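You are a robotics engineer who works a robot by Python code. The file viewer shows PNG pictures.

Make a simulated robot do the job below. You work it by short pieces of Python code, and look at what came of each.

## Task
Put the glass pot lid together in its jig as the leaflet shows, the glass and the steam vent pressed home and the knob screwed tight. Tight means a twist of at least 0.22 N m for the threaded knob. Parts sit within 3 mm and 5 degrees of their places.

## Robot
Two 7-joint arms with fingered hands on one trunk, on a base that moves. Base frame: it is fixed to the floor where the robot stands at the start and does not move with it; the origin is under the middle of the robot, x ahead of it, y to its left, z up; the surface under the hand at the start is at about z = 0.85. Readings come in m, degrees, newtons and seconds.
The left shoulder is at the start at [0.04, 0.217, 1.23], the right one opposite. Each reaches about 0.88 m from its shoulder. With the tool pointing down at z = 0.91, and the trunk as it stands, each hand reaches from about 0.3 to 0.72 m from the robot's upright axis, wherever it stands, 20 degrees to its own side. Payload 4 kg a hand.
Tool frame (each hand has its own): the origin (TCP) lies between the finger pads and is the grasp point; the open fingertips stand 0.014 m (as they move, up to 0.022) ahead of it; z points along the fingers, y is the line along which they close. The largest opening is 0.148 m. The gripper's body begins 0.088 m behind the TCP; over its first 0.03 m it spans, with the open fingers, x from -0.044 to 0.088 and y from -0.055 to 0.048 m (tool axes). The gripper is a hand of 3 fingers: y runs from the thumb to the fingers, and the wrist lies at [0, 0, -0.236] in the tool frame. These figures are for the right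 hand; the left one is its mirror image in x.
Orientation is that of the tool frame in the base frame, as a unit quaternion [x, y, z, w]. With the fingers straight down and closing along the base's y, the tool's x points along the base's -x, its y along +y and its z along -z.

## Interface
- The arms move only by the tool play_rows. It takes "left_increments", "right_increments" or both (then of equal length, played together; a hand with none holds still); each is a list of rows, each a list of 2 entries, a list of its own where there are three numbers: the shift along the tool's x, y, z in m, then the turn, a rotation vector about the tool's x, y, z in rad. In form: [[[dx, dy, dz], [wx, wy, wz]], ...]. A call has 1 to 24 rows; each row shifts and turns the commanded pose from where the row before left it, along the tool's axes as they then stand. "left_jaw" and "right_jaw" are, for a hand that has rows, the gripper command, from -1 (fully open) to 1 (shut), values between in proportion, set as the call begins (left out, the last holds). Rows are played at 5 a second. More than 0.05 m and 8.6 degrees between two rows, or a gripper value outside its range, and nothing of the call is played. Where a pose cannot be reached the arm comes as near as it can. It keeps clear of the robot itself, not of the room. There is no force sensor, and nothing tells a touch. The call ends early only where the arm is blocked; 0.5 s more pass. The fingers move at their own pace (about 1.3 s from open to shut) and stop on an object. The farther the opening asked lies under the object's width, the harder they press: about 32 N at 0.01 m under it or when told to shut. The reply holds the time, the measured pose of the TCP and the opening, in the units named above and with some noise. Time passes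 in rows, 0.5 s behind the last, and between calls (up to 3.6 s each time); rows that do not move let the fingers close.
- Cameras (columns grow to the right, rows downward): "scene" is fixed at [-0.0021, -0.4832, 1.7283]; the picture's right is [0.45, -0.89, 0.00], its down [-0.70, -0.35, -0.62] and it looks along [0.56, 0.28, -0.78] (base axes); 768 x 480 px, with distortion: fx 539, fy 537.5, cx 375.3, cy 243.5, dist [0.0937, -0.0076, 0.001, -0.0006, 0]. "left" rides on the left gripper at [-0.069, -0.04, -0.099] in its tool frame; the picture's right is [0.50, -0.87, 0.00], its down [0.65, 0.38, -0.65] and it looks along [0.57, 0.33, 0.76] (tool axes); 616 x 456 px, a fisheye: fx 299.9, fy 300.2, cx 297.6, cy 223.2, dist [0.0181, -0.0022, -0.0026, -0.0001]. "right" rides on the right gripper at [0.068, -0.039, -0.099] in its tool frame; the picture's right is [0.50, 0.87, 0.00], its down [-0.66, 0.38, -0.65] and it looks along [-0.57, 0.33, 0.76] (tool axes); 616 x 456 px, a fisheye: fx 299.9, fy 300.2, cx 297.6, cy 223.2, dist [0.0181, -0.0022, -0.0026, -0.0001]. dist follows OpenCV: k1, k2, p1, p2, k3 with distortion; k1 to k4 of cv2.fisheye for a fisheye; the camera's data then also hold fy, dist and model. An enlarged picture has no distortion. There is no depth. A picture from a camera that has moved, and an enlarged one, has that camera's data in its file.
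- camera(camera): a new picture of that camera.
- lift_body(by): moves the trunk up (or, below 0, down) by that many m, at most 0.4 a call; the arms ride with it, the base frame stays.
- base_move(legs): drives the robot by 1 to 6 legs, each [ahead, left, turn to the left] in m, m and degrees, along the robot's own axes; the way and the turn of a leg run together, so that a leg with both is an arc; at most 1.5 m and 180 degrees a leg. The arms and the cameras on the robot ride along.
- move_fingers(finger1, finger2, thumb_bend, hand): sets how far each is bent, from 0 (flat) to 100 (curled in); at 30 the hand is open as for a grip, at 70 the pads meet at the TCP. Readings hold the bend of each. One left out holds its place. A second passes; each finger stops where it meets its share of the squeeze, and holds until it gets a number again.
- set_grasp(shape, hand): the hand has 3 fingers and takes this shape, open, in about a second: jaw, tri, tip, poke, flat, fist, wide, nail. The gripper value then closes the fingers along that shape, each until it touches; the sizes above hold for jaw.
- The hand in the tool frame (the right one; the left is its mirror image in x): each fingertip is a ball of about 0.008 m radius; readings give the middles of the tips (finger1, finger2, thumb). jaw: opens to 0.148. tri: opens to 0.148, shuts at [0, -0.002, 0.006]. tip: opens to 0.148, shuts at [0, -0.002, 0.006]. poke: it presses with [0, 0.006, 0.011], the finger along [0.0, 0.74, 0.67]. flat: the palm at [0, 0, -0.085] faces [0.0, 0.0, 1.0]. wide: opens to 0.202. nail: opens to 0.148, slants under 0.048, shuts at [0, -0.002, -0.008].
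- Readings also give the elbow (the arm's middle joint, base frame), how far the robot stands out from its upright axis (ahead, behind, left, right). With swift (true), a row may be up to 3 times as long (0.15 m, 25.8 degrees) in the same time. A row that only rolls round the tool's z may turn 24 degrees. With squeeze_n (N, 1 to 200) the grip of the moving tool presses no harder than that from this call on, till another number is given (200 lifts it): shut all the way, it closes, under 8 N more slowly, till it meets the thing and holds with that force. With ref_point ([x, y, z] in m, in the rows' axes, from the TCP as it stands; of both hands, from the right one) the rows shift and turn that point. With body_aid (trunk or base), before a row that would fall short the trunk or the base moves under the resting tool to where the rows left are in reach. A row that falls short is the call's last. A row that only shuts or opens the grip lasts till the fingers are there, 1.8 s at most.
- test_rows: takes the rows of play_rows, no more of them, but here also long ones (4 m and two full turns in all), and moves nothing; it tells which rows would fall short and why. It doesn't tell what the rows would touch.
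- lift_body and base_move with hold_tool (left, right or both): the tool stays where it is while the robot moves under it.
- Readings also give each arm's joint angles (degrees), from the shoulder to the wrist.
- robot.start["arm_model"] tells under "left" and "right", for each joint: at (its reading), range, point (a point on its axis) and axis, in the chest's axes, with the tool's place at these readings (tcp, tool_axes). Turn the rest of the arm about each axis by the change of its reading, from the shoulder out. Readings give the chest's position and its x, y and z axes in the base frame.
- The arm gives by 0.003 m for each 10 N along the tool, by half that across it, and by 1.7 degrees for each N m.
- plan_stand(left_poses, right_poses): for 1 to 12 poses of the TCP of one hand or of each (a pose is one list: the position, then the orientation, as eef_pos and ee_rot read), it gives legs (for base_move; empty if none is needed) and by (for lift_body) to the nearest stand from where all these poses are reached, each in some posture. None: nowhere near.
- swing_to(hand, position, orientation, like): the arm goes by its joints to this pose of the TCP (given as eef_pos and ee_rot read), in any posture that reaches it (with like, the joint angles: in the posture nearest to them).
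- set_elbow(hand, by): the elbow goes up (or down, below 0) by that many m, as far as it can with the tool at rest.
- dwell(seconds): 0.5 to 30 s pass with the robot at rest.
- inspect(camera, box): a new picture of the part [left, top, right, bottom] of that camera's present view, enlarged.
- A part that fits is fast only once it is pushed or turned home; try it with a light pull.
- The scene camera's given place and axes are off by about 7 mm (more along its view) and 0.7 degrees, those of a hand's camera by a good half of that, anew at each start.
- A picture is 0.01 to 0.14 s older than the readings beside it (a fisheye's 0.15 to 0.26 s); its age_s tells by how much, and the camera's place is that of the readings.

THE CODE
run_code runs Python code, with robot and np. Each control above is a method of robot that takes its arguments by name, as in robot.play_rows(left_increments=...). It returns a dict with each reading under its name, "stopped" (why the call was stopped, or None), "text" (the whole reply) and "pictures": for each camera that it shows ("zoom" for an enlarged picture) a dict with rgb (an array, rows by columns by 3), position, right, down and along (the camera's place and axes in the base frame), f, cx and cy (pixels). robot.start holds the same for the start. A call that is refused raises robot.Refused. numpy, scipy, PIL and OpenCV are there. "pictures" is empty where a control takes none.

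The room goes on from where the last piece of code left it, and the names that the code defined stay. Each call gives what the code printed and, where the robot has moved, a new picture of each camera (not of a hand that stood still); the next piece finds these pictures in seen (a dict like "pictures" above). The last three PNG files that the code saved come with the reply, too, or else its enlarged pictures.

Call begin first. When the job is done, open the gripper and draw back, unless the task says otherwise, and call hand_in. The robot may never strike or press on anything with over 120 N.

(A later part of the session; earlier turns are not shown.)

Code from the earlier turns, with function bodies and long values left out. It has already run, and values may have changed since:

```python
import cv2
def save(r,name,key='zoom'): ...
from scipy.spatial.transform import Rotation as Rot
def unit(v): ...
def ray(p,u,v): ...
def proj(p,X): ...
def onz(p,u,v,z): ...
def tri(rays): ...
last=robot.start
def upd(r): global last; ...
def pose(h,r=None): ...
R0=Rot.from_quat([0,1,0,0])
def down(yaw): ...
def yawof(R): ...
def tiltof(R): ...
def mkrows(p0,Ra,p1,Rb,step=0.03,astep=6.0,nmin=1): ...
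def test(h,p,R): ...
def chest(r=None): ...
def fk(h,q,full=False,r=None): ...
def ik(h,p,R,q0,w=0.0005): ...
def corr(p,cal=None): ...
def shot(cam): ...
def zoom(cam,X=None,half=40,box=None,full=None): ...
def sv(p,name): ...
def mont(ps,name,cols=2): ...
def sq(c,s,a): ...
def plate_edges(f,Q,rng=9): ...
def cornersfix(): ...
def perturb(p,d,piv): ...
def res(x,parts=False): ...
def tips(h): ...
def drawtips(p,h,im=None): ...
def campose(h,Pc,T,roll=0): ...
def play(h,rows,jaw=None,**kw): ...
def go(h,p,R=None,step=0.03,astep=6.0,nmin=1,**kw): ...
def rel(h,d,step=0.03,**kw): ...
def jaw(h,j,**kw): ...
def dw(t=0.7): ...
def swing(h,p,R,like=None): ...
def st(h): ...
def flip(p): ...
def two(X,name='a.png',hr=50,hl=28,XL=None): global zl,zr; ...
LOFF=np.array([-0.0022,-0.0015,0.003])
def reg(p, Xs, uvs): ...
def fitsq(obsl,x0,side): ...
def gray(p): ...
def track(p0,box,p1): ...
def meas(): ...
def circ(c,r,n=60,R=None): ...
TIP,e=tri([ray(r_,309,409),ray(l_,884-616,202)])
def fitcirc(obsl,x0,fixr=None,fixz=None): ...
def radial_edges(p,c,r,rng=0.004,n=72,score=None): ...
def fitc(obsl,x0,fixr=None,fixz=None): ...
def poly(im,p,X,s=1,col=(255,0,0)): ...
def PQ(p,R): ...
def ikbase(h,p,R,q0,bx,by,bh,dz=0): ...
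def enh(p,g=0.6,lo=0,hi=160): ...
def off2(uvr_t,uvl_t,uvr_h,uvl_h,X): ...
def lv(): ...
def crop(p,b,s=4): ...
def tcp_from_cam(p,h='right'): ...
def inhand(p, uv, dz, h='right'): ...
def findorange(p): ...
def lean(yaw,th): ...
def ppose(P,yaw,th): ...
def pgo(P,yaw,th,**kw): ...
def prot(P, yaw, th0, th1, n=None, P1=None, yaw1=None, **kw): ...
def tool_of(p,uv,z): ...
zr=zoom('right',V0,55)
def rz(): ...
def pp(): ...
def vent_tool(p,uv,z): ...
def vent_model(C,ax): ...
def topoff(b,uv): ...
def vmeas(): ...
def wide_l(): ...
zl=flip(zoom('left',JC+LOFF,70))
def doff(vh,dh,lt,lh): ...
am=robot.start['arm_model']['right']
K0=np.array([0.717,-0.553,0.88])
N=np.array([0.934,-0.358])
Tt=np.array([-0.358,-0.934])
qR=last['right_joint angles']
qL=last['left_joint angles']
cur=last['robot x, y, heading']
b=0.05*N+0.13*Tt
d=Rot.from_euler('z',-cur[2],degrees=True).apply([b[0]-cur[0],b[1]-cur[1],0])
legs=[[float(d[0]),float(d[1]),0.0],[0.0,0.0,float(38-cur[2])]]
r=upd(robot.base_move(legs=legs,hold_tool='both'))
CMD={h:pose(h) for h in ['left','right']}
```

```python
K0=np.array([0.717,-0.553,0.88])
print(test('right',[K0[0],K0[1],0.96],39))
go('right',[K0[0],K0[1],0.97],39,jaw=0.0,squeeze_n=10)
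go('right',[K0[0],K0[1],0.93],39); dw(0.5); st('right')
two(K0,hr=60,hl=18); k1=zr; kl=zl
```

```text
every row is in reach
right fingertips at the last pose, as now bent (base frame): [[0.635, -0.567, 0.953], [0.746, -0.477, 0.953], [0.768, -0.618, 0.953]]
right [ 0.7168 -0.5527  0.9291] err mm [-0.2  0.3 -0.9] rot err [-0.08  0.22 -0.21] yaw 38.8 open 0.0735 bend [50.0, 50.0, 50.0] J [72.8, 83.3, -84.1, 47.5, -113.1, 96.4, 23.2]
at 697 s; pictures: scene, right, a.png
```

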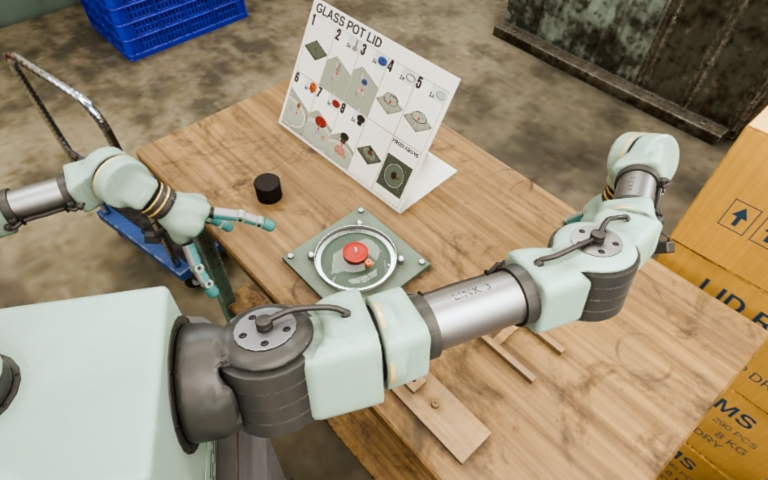

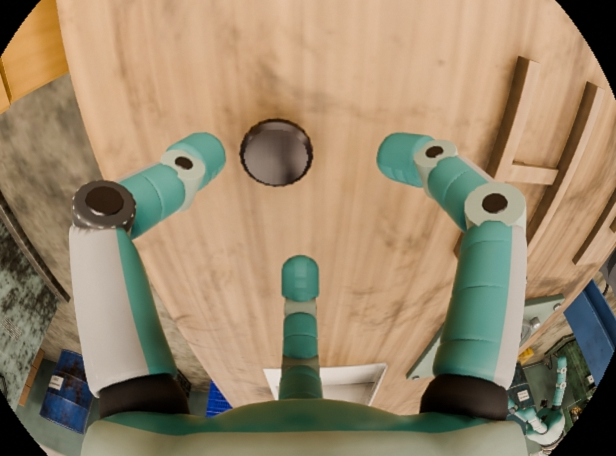

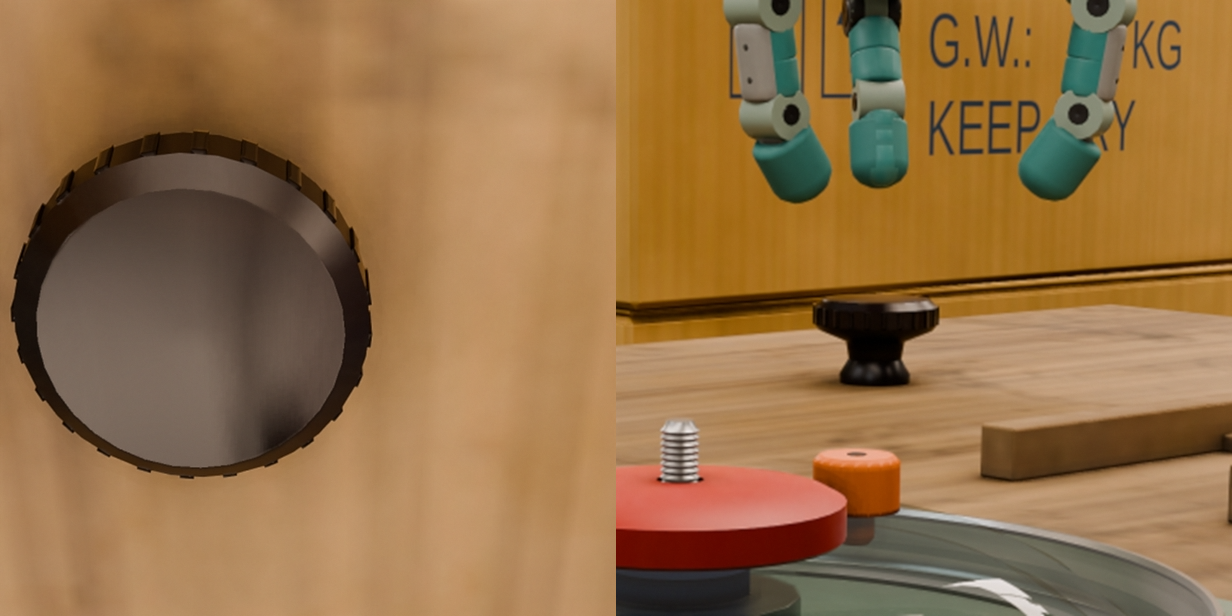

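```python
kt1=[(38,325),(345,325),(190,189),(192,467),(72,233),(305,231),(300,427),(85,428)]
x,e=fitcirc([(k1,kt1)],[0.73,-0.557,0.88,0.018],fixz=0.879); print(x,e)
K1=np.array([x[0],x[1],0.879])
go('right',[K1[0],K1[1],0.925],110,astep=8); go('right',[K1[0],K1[1],0.915],182,astep=8); dw(0.5); st('right')
two(K1,hr=60,hl=18); k2=zr
```

```text
[ 0.7305 -0.5561  0.88    0.0184] [-0.21 -0.05 -0.25  0.04 -0.04  0.48 -0.35  0.37]
right [ 0.7288 -0.557   0.9158] err mm [-1.7 -0.9  0.8] rot err [-0.12  0.23  0.06] yaw -177.9 open 0.0735 bend [50.0, 50.0, 50.0] J [73.0, 78.6, -86.7, 37.5, -110.0, 95.0, -125.1]
at 702 s; pictures: scene, right, a.png
```

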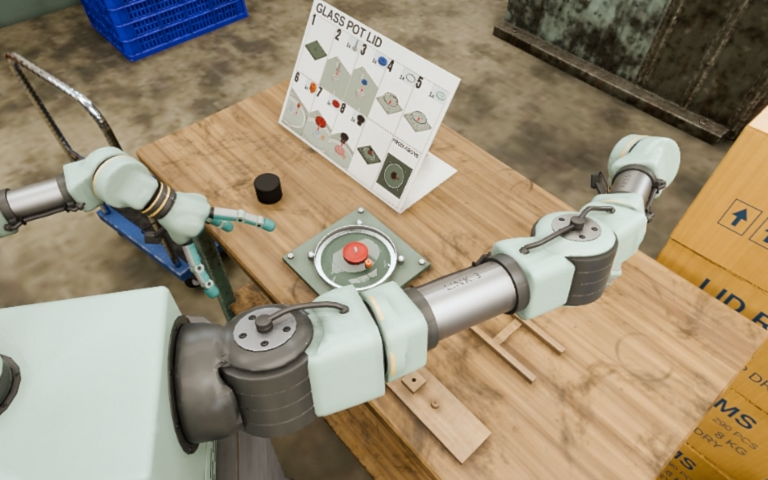

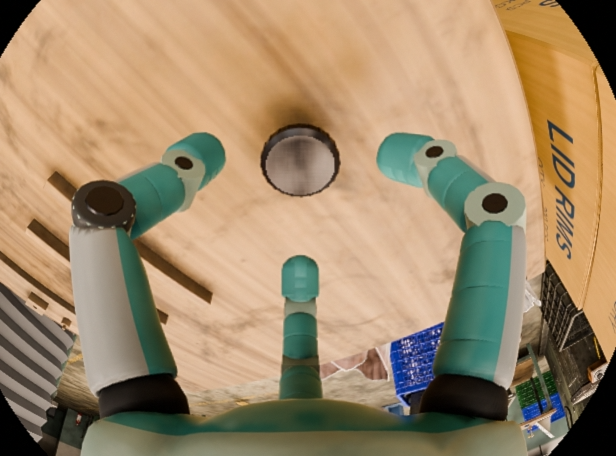

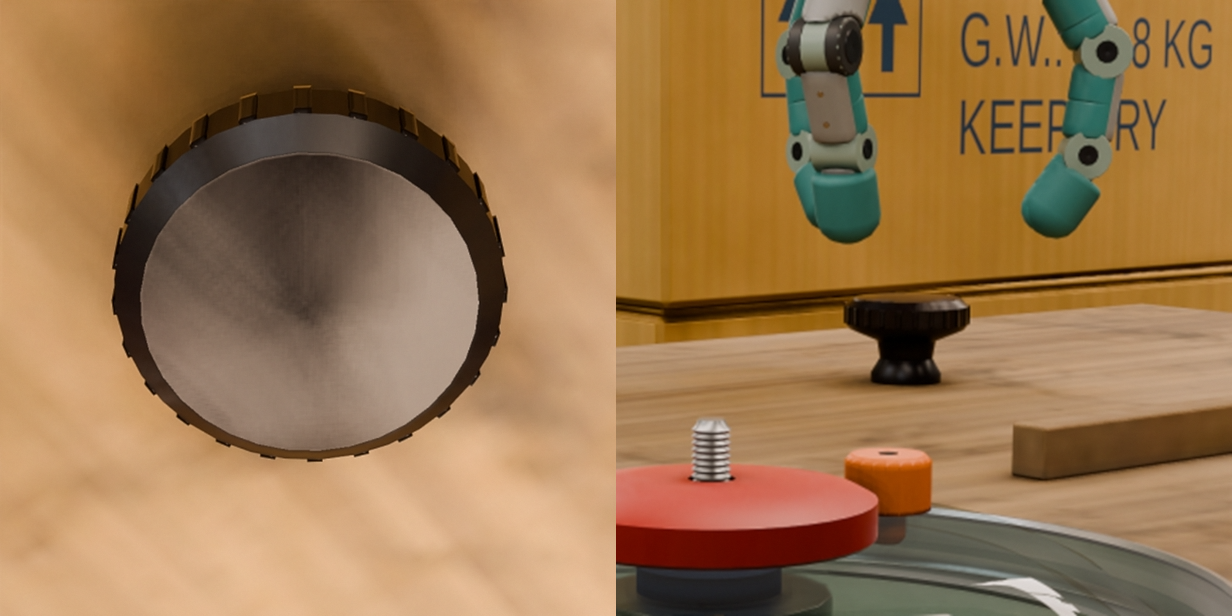

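```python
kt2=[(141,302),(479,302),(310,153),(310,451),(196,191),(426,192),(427,410),(195,412)]
x,e=fitcirc([(k1,kt1),(k2,kt2)],[0.73,-0.557,0.88,0.018]); print(x,e)
K2=x[:3].copy()
l_=reg(zl,[K2],[(907-616,298.5)])
for v in [298.5,309,329,340,381]:
    o,d=ray(l_,907-616,v); t=((K2-o)[:2]@d[:2])/(d[:2]@d[:2]); print(v,(o+t*d)[2].round(4))
for u,v in [(844,316),(970,316),(871,378),(941,378),(879,355),(935,355)]:
    o,d=ray(l_,u-616,v); t=((K2-o)[:2]@d[:2])/(d[:2]@d[:2]); X=o+t*d; print((u,v),np.linalg.norm((X-K2)[:2]).round(4),X[2].round(4))
print(tcp_from_cam(k2), inhand(k2,(310,300),K2[2]-tcp_from_cam(k2)[2]))
```

```text
[ 0.7309 -0.5559  0.8782  0.0185] [-0.33  0.19 -0.26  0.17 -0.16  0.62 -0.11  0.36 -0.31  0.06 -0.05 -0.12 -0.05  0.11  0.13 -0.26]
298.5 0.8782
309 0.8746
329 0.8678
340 0.864
381 0.8499
(844, 316) 0.0213 0.8721
(970, 316) 0.0214 0.8724
(871, 378) 0.0119 0.8509
(941, 378) 0.012 0.8511
(879, 355) 0.0093 0.8588
(935, 355) 0.0098 0.859
[ 0.732  -0.5559  0.9127] [ 0.0004  0.0008 -0.0345]
at 702 s; pictures: none, as the robot has not moved
```

```python
go('right',CMD['right'][0]+np.array([0,0.0005,-0.0365]),None,step=0.006,jaw=0.22); dw(0.5); st('right')
two(K2,hr=80,hl=18)
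```

```text
right [ 0.7286 -0.5565  0.8777] err mm [-1.9 -0.9 -0.8] rot err [-0.12  0.23 -0.05] yaw -178.1 open 0.0569 bend [54.0, 55.0, 55.0] J [66.1, 75.6, -85.4, 32.8, -103.7, 89.5, -125.6]
at 705 s; pictures: scene, right, a.png
```

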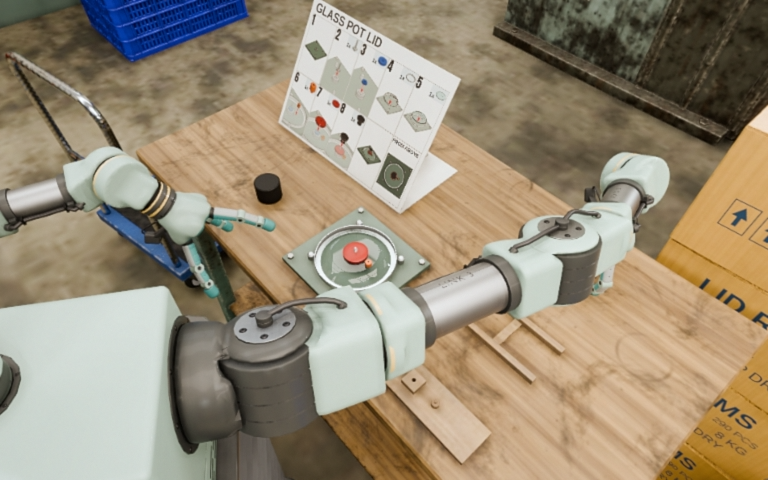

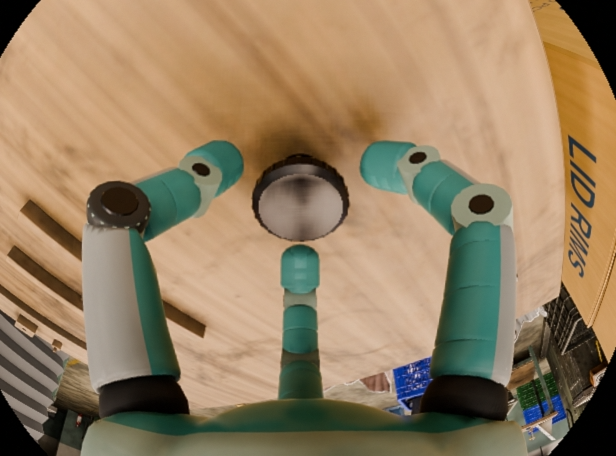

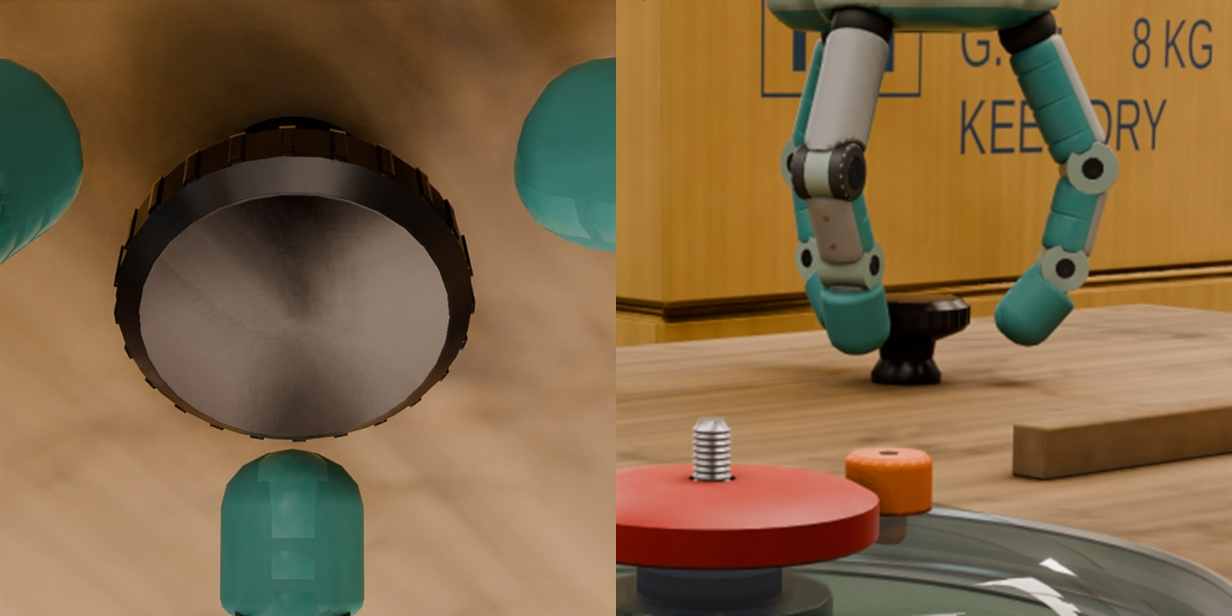

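```python
jaw('right',1,squeeze_n=10); dw(0.5); st('right')
a,b=two(K2,hr=80,hl=18)
rel('right',[0,0,0.006],step=0.003); dw(1.5); st('right')
c,d=two(K2,hr=80,hl=18)
mont([a,b,c,d],'a.png')
```

```text
right [ 0.7306 -0.5576  0.8783] err mm [ 0.1 -2.  -0.2] rot err [-0.12  0.23 -0.05] yaw -178.1 open 0.0384 bend [60.0, 60.0, 60.0] J [66.1, 75.6, -85.4, 32.8, -103.7, 89.5, -125.6]
right [ 0.729  -0.5551  0.8838] err mm [-1.5  0.5 -0.7] rot err [-0.12  0.23 -0.05] yaw -178.1 open 0.0369 bend [60.0, 60.0, 61.0] J [67.0, 76.4, -85.6, 34.3, -104.6, 90.1, -124.9]
at 710 s; pictures: scene, right, a.png
```

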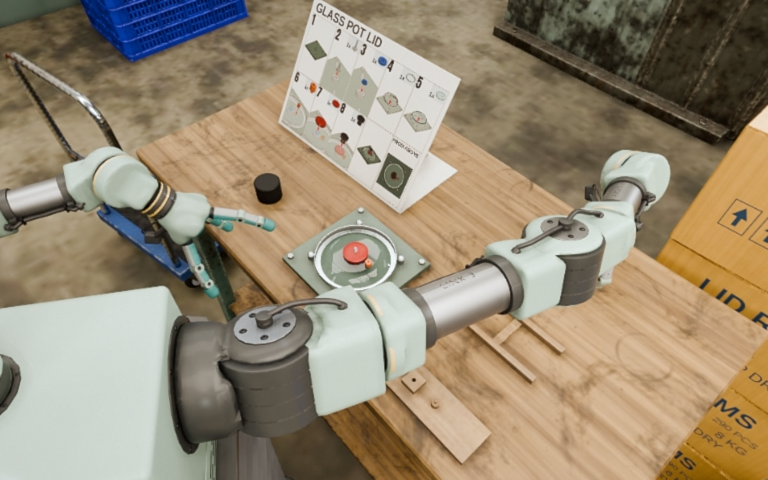

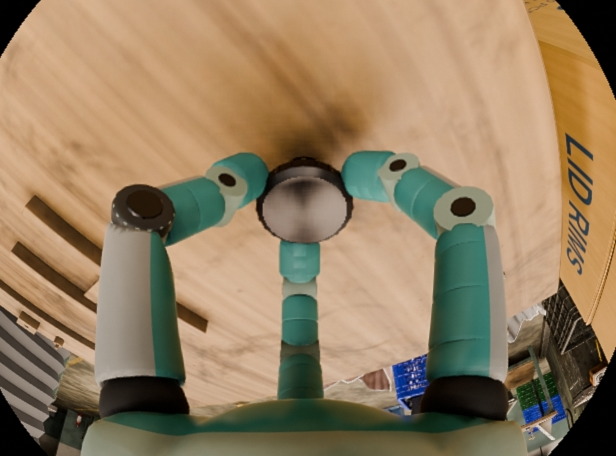

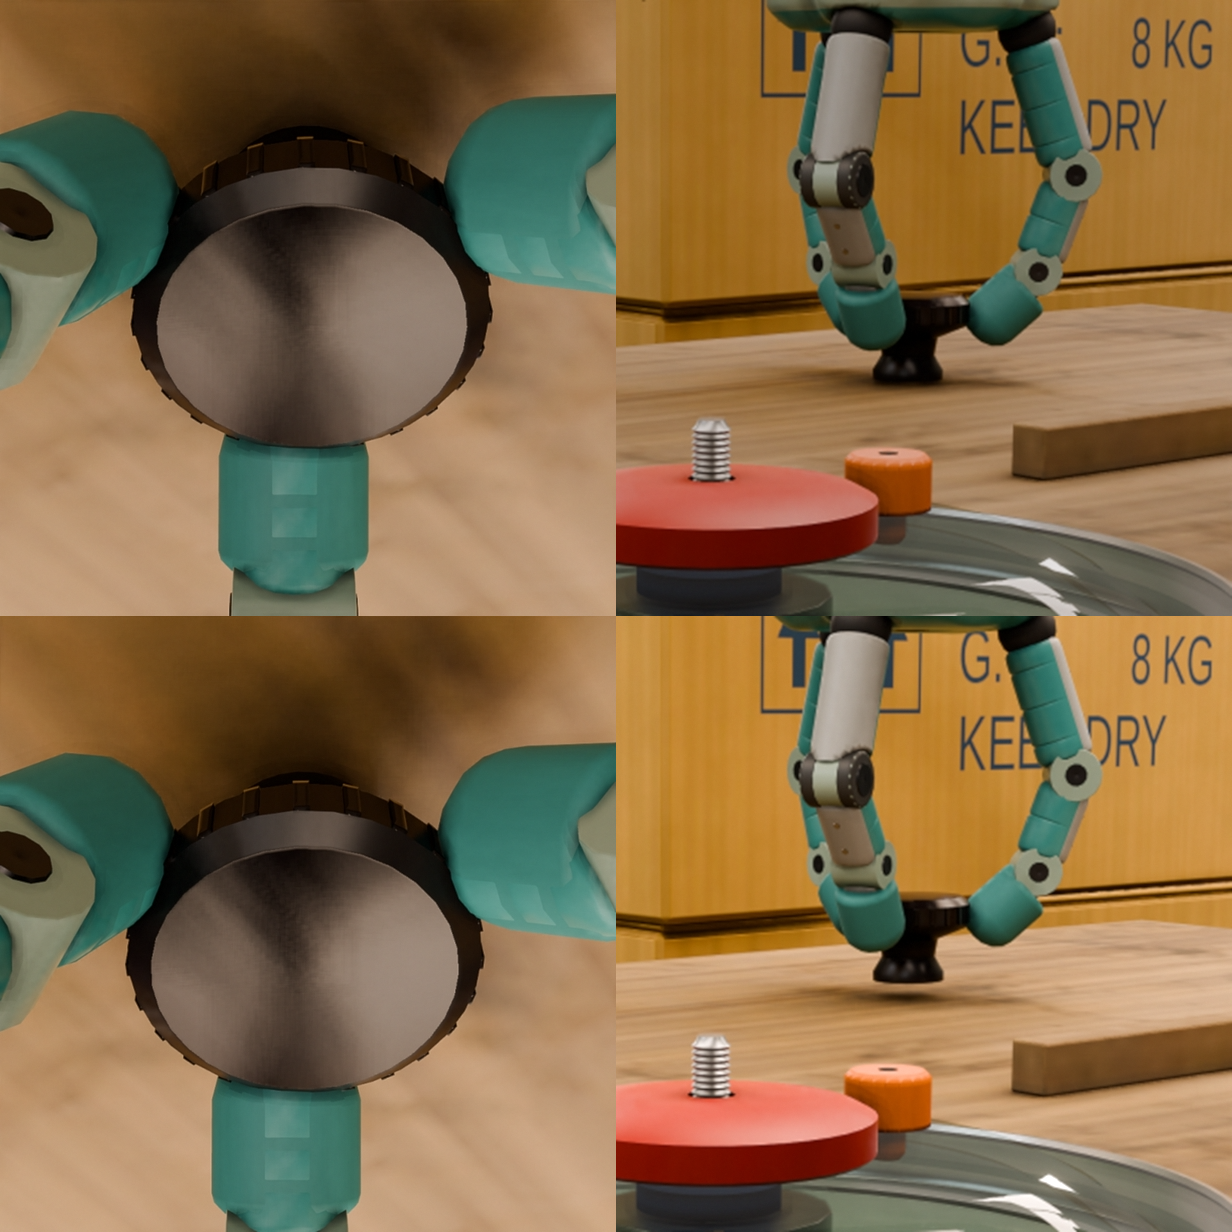

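```python
rel('right',[0,0,0.02],step=0.01)
go('right',[0.62,-0.29,0.925],182,step=0.02)
go('right',[0.59,-0.22,0.948],182,step=0.015)
go('right',[TIP[0],TIP[1],0.948],182,step=0.012)
rel('right',[0,0,-0.012],step=0.004); dw(0.5); st('right')
two(TIP+np.array([0,0,0.005]),hr=95,hl=36)
```

```text
right [ 0.5574 -0.1501  0.935 ] err mm [-0.9  1.5 -1. ] rot err [-0.12  0.23 -0.05] yaw -178.1 open 0.0382 bend [60.0, 60.0, 60.0] J [73.7, 63.9, -79.9, 111.6, -132.4, 107.2, -41.5]
at 720 s; pictures: scene, right, a.png
```

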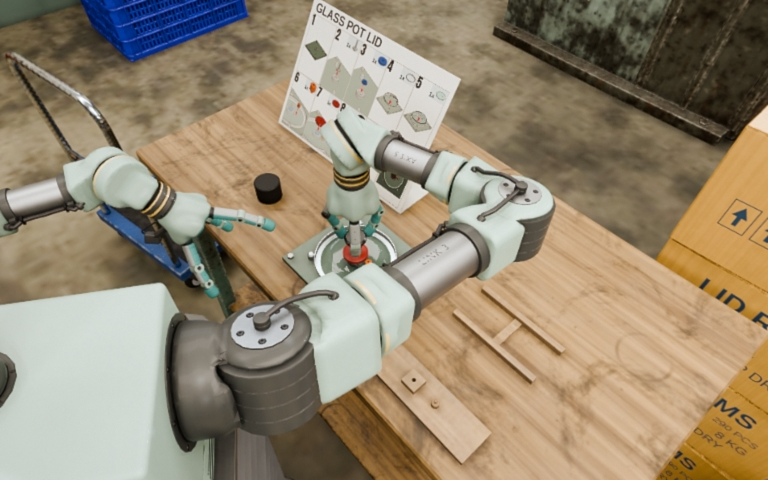

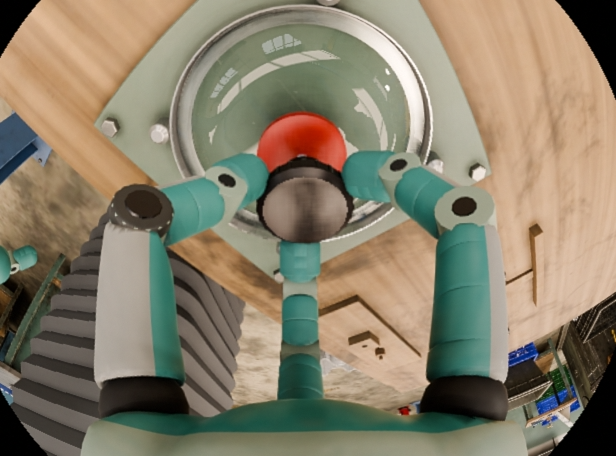

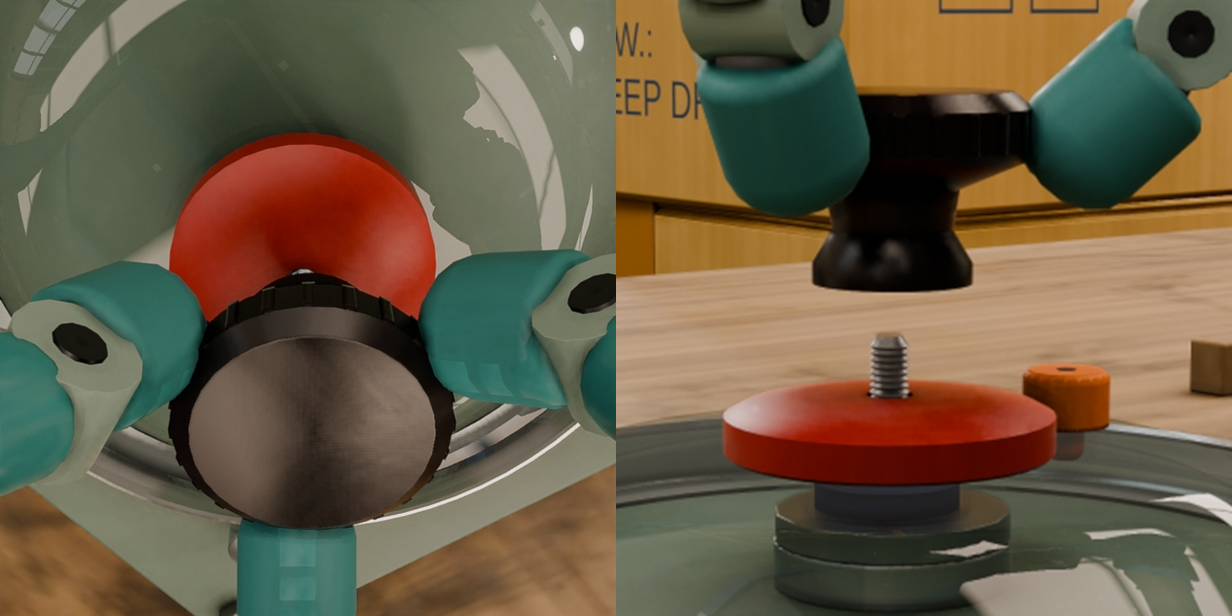

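```python
def rededge(p):
    im=p['rgb'].astype(int); m=((im[...,0]>im[...,1]+45)&(im[...,0]>im[...,2]+45)&(im[...,1]<0.55*im[...,0])).astype(np.uint8)
    return m
dt=[(170,262),(178,218),(208,176),(255,150),(303,143),(352,150),(398,177),(427,217),(436,252)]
xd,e=fitcirc([(zr,dt)],[TIP[0],TIP[1],0.888,0.0257],fixz=0.888); print(xd,e)
t=tcp_from_cam(zr); print(t)
ktp=[(189,432),(435,432),(312,337),(312,527),(225,364),(400,364),(228,500),(397,500)]
for dz in [0.0,0.001,0.002]:
    xk,e=fitcirc([(zr,ktp)],[TIP[0],TIP[1],0.935,0.0185],fixz=t[2]+dz); print(dz,xk[[0,1,3]],((xk[:2]-xd[:2])*1000).round(2),((xk[:2]-t[:2])*1000).round(2),e)
sv(cv2.resize(zr['rgb'][100:560,140:480],None,fx=2.5,fy=2.5,interpolation=cv2.INTER_CUBIC),'a.png')
```

```text
[ 0.5586 -0.1511  1.9481  0.0253] [-0.22  0.13  0.26  0.   -0.23 -0.04  0.01  0.04  0.04]
[ 0.5583 -0.1507  0.9331]
0.0 [ 0.5559 -0.154   0.0188] [-2.77 -2.88] [-2.46 -3.27] [ 0.15  0.03 -0.19  0.03  0.21 -0.08 -0.28  0.13]
0.001 [ 0.5565 -0.1535  0.0186] [-2.1  -2.42] [-1.79 -2.81] [ 0.15  0.03 -0.19  0.03  0.21 -0.08 -0.28  0.13]
0.002 [ 0.5572 -0.1531  0.0184] [-1.43 -1.96] [-1.12 -2.35] [ 0.15  0.03 -0.19  0.03  0.2  -0.08 -0.28  0.13]
at 720 s; pictures: a.png
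```

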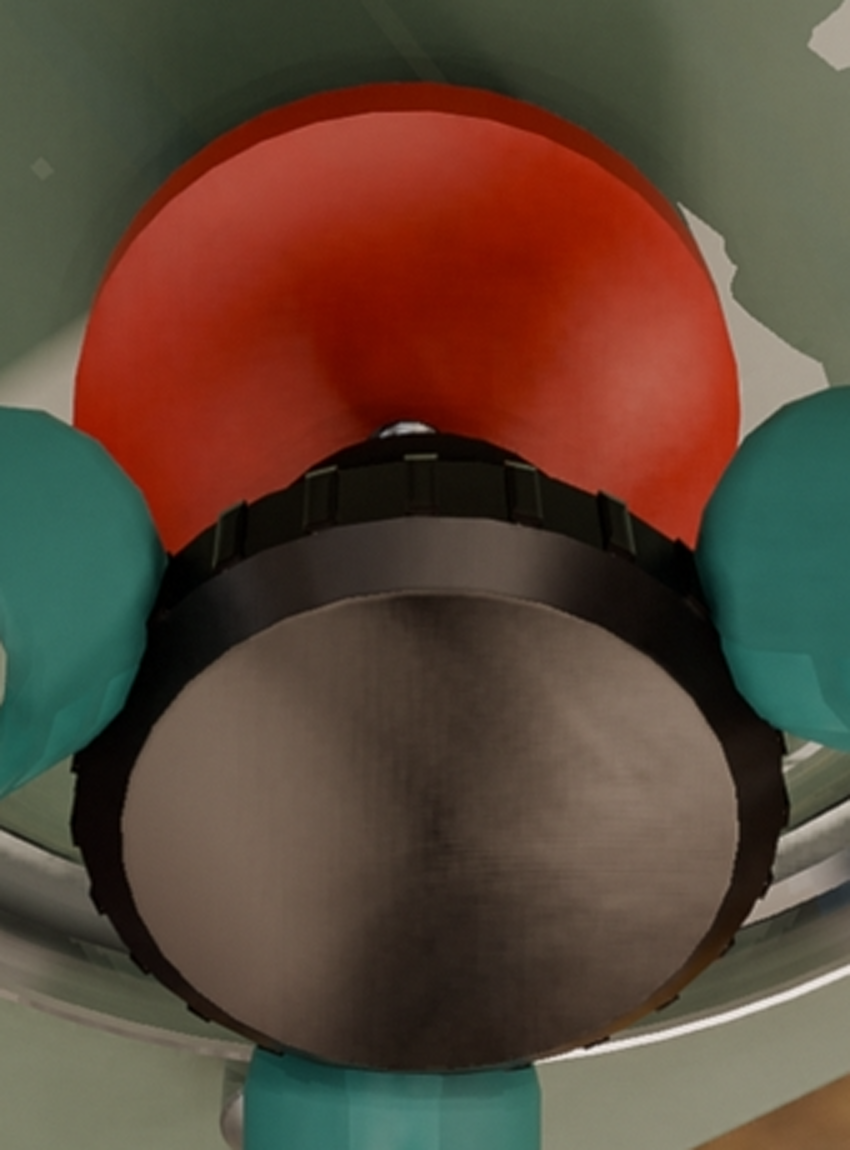

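```python
rel('right',[-0.00005,0.001,-0.006],step=0.002); dw(0.5); st('right')
two(TIP+np.array([0,0,0.005]),hr=95,hl=36)
print(tcp_from_cam(zr))
```

```text
right [ 0.5588 -0.1506  0.9299] err mm [ 0.6 -0.  -0.1] rot err [-0.12  0.23 -0.05] yaw -178.1 open 0.0382 bend [60.0, 60.0, 60.0] J [73.0, 63.7, -80.0, 111.2, -132.5, 106.4, -41.2]
[ 0.5593 -0.1489  0.9295]
at 722 s; pictures: scene, right, a.png
```

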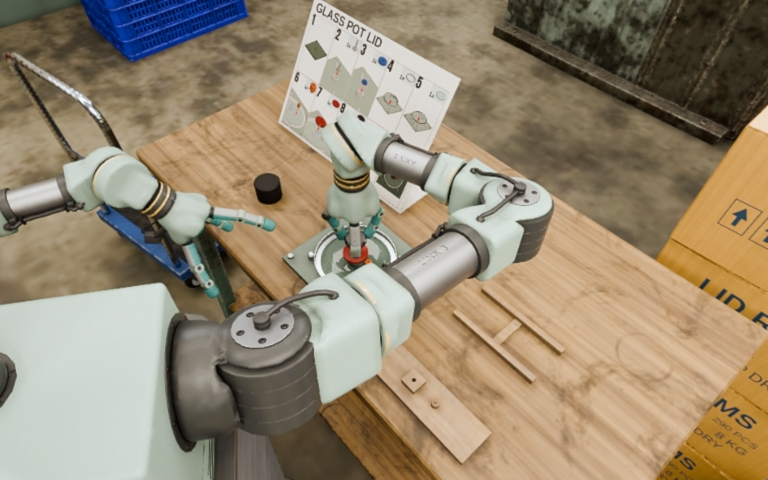

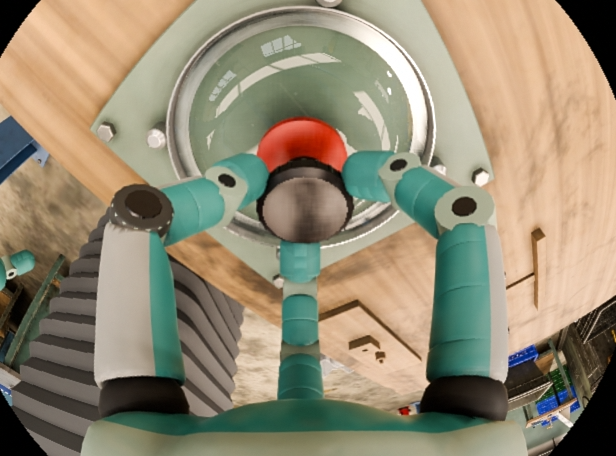

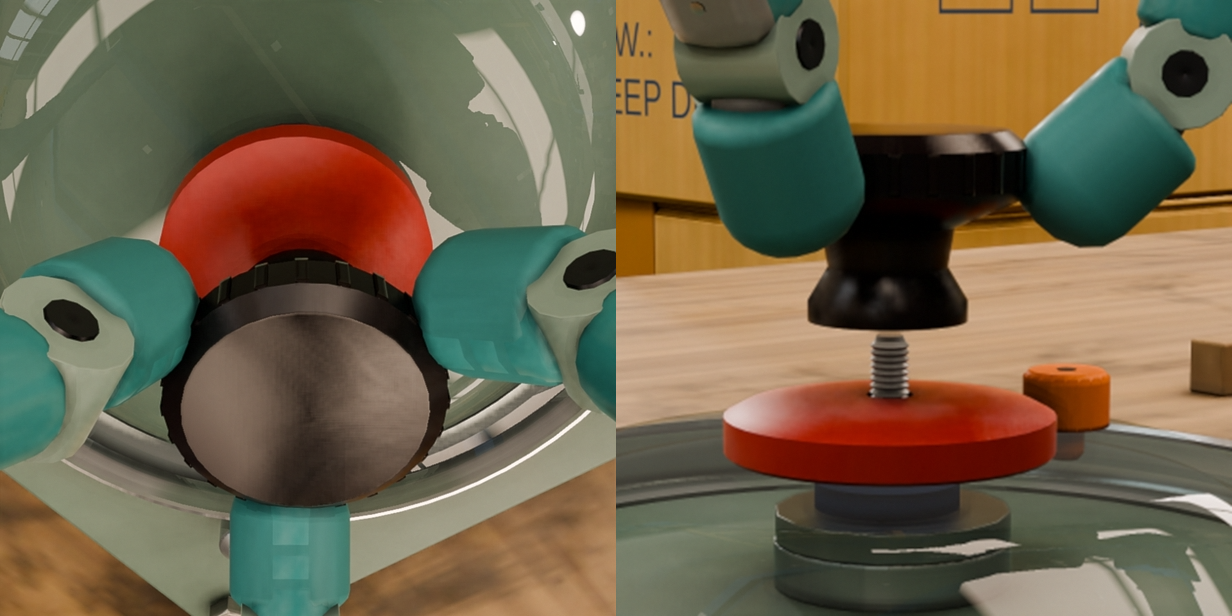

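```python
def discfit(p,z=0.888):
    # outer silhouette of the red disc, left and right flanks and far wall foot
    im=p['rgb'].astype(float); red=(im[...,0]-np.maximum(im[...,1],im[...,2]))/(im[...,0]+15)
    return red
u58=np.array([0.53,-0.848])
dt=[(160,245),(170,208),(200,168),(248,143),(297,136),(346,142),(392,168),(422,207),(433,245)]
xd,e=fitcirc([(zr,dt)],[TIP[0],TIP[1],0.888,0.0257],fixz=0.888); print(xd,e)
t=tcp_from_cam(zr)
ktp=[(182,408),(429,408),(305,313),(305,503),(218,340),(393,340),(221,476),(390,476)]
xk,e=fitcirc([(zr,ktp)],[TIP[0],TIP[1],0.935,0.0185],fixz=t[2]+0.0025); print(xk[[0,1,3]],((xk[:2]-xd[:2])*1000).round(2),(xk[:2]-xd[:2])@u58*1000,e)
red=discfit(zr)
for v in [200,220,235]:
    w=np.where(red[v]>0.35)[0]; print(v,w.min(),w.max(),(w.min()+w.max())/2)
im=zr['rgb'].astype(int).sum(2)
for v in [254,256,258]:
    w=np.where((red[v,240:370]<0.3))[0]+240; print(v,(w.min(),w.max(),(w.min()+w.max())/2) if len(w) else None)
for z in [0.885,0.888,0.90,0.93]: print(z,proj(zr,[xd[0],xd[1],z]))
```

```text
[ 0.558  -0.1501  0.888   0.0256] [-0.15  0.07  0.27 -0.07 -0.26  0.07  0.06 -0.    0.01]
[ 0.5588 -0.1507  0.0181] [ 0.78 -0.56] 0.8896507982572883 [ 0.18  0.14 -0.22 -0.01  0.2  -0.11 -0.25  0.08]
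200 171 419 295.0
220 165 426 295.5
235 161 430 295.5
254 (np.int64(293), np.int64(317), np.float64(305.0))
256 (np.int64(283), np.int64(321), np.float64(302.0))
258 (np.int64(279), np.int64(330), np.float64(304.5))
0.885 [295.4443 261.9781]
0.888 [295.6396 269.9173]
0.9 [296.4779 304.0001]
0.93 [299.0772 409.6795]
at 722 s; pictures: none, as the robot has not moved
```

```python
c=-0.0009*u58+0.0002*np.array([-0.848,-0.53])
rel('right',[c[0],c[1],-0.0005],step=0.002)
rel('right',[0,0,-0.003],step=0.001); dw(0.5); st('right')
a,b=two(TIP+np.array([0,0,0.005]),hr=95,hl=36)
print(CMD['right'][0])
```

```text
right [ 0.5569 -0.1499  0.9258] err mm [-0.7  0.  -0.7] rot err [-0.12  0.23 -0.05] yaw -178.1 open 0.0382 bend [60.0, 60.0, 60.0] J [72.5, 63.7, -80.0, 111.3, -132.7, 105.9, -40.8]
[ 0.5576 -0.1499  0.9265]
at 724 s; pictures: scene, right, a.png
```

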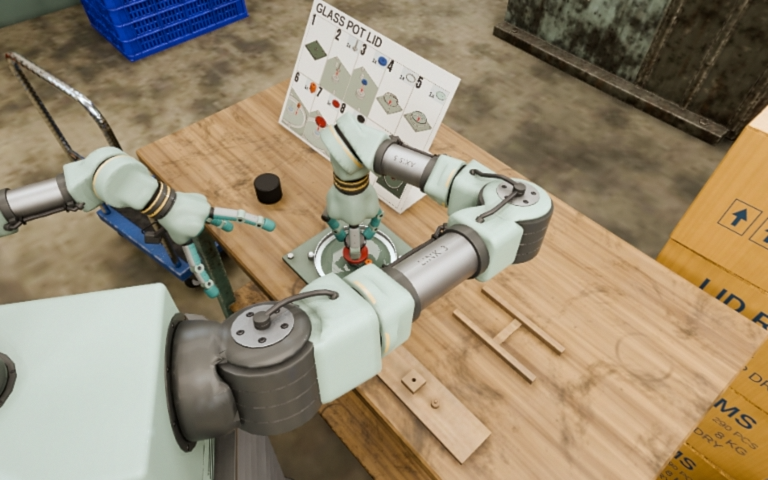

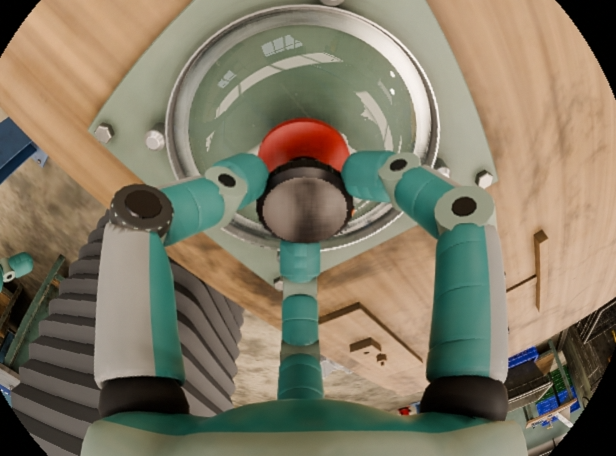

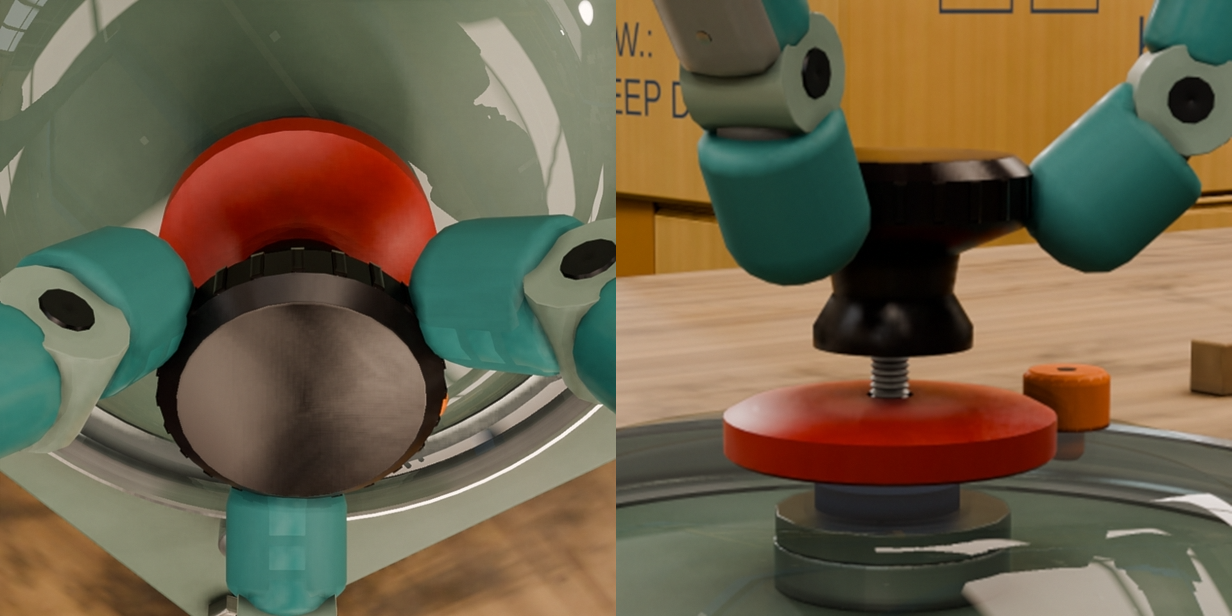

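```python
f=shot('left'); u,v=proj(f,TIP+np.array([0,0,0.005])+LOFF); LB=[int(round(u-36)),int(round(v-36)),int(round(u+36)),int(round(v+36))]; print(LB)
def lview(): return flip(zoom('left',box=LB))
def foot(p):
    im=p['rgb'].astype(float); dark=(im.max(2)<60)
    # lowest dark row of knob foot at columns left and right of the screw
    out=[]
    for u0 in (235,315):
        col=im[250:420,u0-4:u0+5].mean(1).max(1); k=np.where(col<45)[0]
        out.append(int(k.max()+250) if len(k) else None)
    return out
ims=[]
p=lview(); print(CMD['right'][0][2].round(4),foot(p)); ims.append(p)
for i in range(3):
    rel('right',[-0.0*u58[0],0,-0.001],step=0.001); p=lview(); ims.append(p)
    print(CMD['right'][0][2].round(4),pose('right')[0].round(4),foot(p),last['right_opening'])
mont(ims,'a.png')
```

```text
[259, 201, 331, 273]
0.9265 [353, 354]
0.9255 [ 0.557  -0.1499  0.9258] [353, 354] 0.0382
0.9245 [ 0.5568 -0.15    0.9253] [357, 357] 0.0382
0.9235 [ 0.5568 -0.1511  0.9235] [366, 366] 0.0382
at 725 s; pictures: scene, a.png
```

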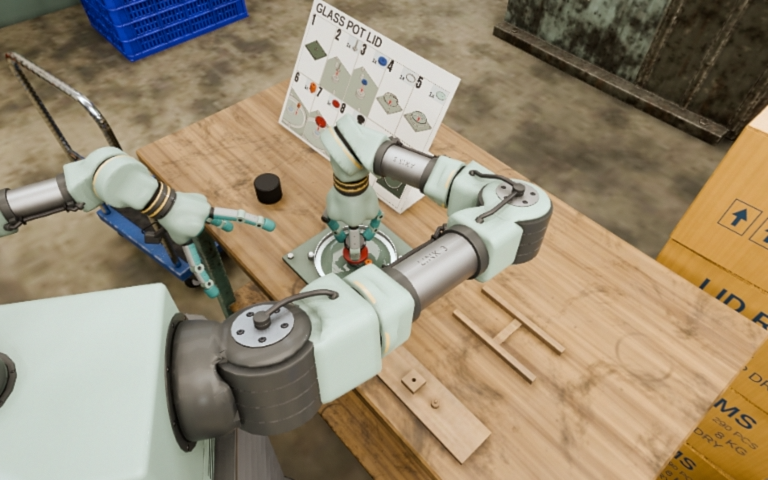

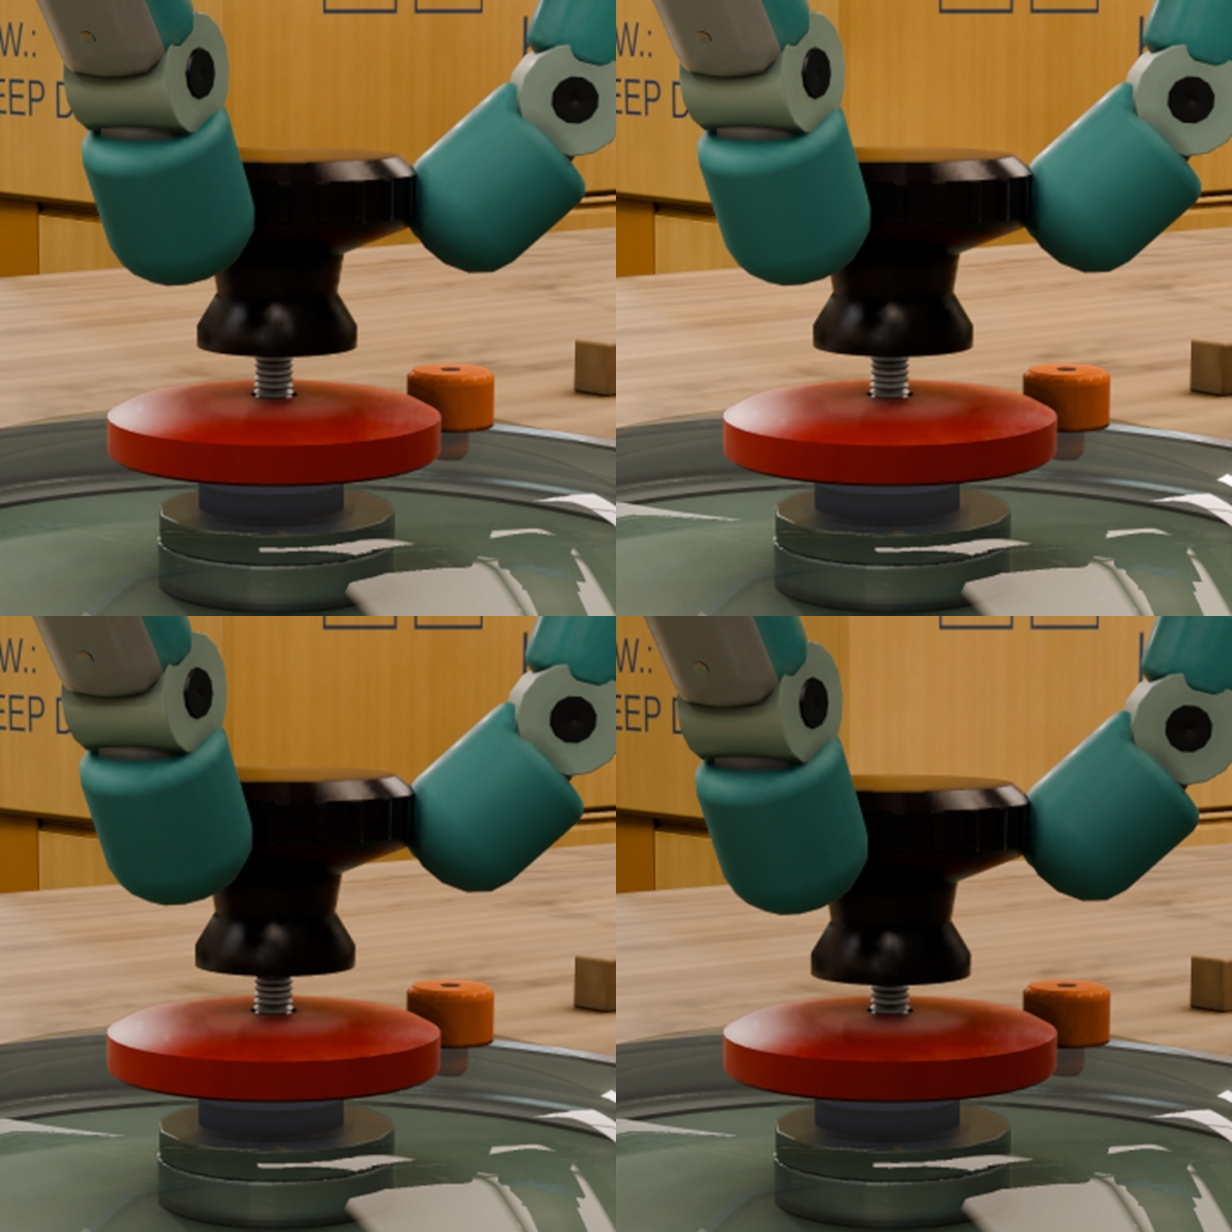

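```python
ims=[]
dw(0.5); p=lview(); print(CMD['right'][0][2].round(4),foot(p)); ims.append(p)
for i in range(3):
    rel('right',[0,0,-0.001],step=0.001); dw(0.5); p=lview(); ims.append(p)
    print(CMD['right'][0][2].round(4),pose('right')[0].round(4),foot(p),last['right_opening'],np.array(last['right_fingertips'])[:,2])
mont(ims,'a.png')
```

```text
0.9235 [374, 375]
0.9225 [ 0.5571 -0.1511  0.9232] [375, 375] 0.0382 [0.0046 0.0053 0.0051]
0.9215 [ 0.5571 -0.1486  0.9222] [377, 376] 0.0384 [0.0046 0.0053 0.0051]
0.9205 [ 0.5571 -0.1483  0.9219] [378, 377] 0.0384 [0.0046 0.0053 0.0051]
at 728 s; pictures: scene, a.png
```

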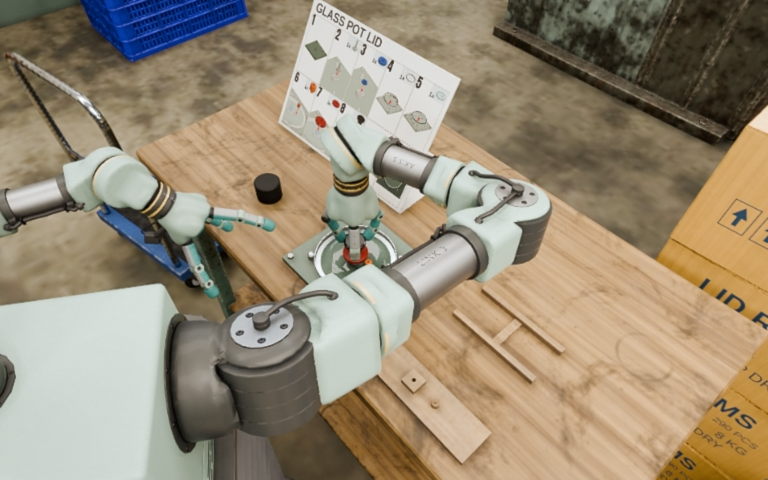

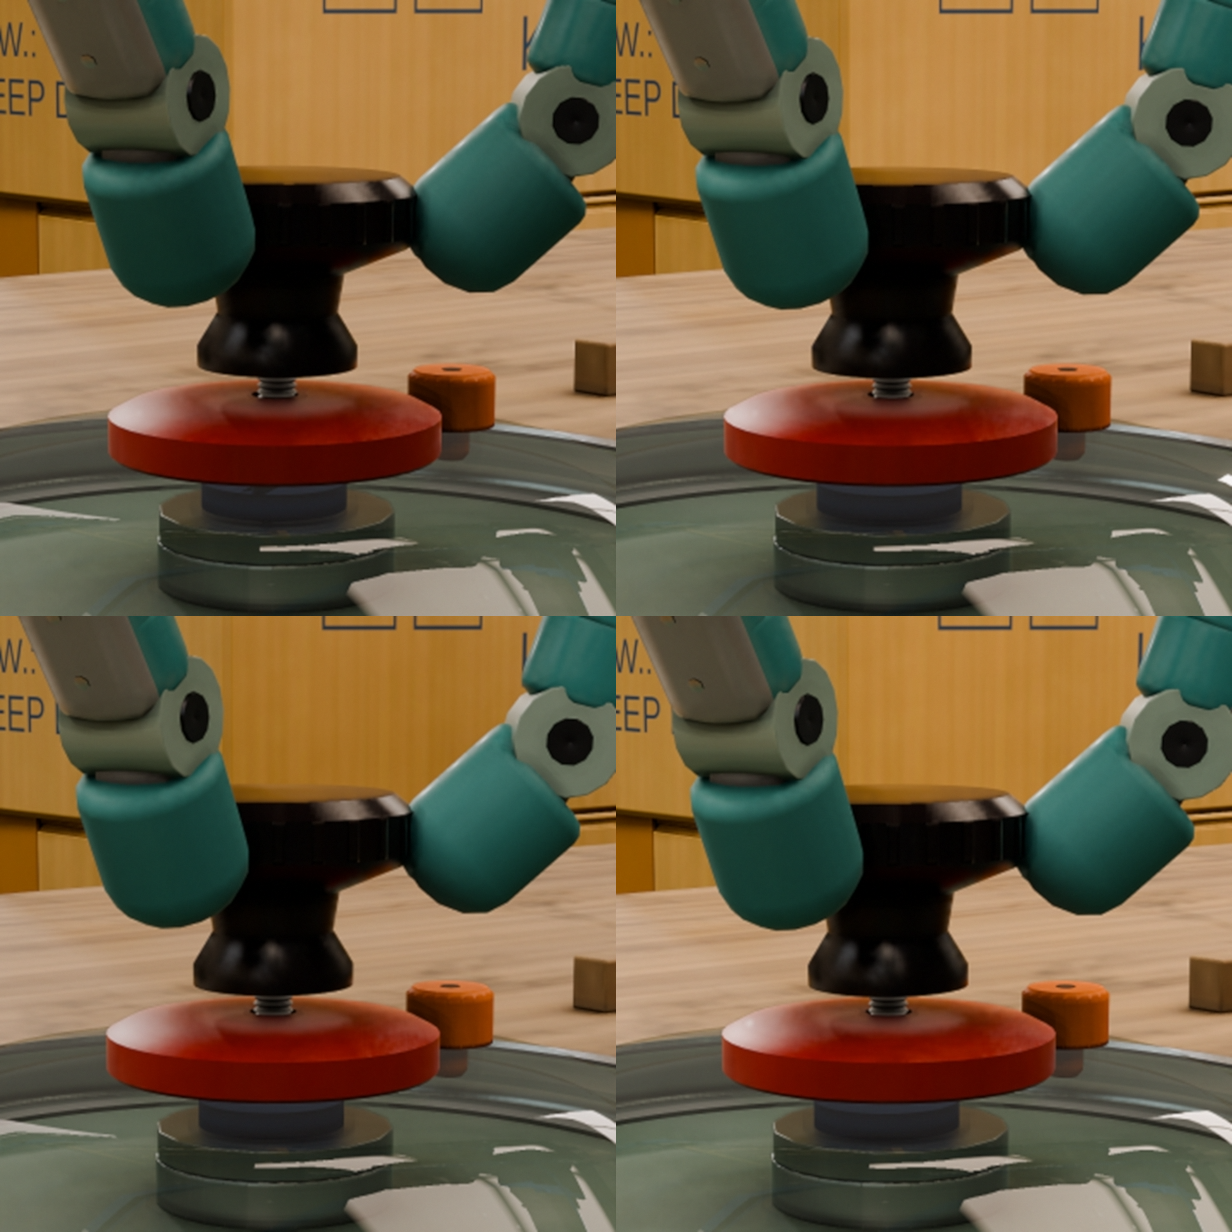

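```python
def yawof(R): 
    return np.degrees((R*R0.inv()).as_rotvec()[2]) if False else (R*R0.inv()).as_euler('zyx',degrees=True)[0]
def turn(deg,dz=0,off=None,astep=8,**kw):
    # turn by deg (negative = clockwise from above) about a vertical axis at off (tool frame) from the TCP
    p,R=CMD['right']; o=R.apply(OFFK if off is None else off); C=p+o
    n=int(np.ceil(abs(deg)/astep)); rows=[]; pp_,Rp=p,R
    for i in range(1,n+1):
        Z=Rot.from_euler('z',deg*i/n,degrees=True); pn=C-Z.apply(o)+[0,0,dz*i/n]; Rn=Z*R
        rows.append([Rp.inv().apply(pn-pp_).tolist(),(Rp.inv()*Rn).as_rotvec().tolist()]); pp_,Rp=pn,Rn
    return play('right',rows,**kw)
OFFK=CMD['right'][1].inv().apply([0,-0.0017,0])
rel('right',[0,-0.0003,0.001],step=0.001)
dw(0.5); a=lview()
turn(-100,-0.0004); dw(0.5); st('right'); b=lview(); print(foot(a),foot(b))
mont([a,b],'a.png')
```

```text
right [ 0.5588 -0.15    0.9217] err mm [-0.5  2.2  0.6] rot err [ 0.32 -0.02 -0.03] yaw 82.0 open 0.0388 bend [60.0, 61.0, 60.0] J [59.4, 62.0, -63.0, 111.0, -141.6, 115.4, 52.5]
[378, 376] [377, 378]
at 733 s; pictures: scene, right, a.png
```

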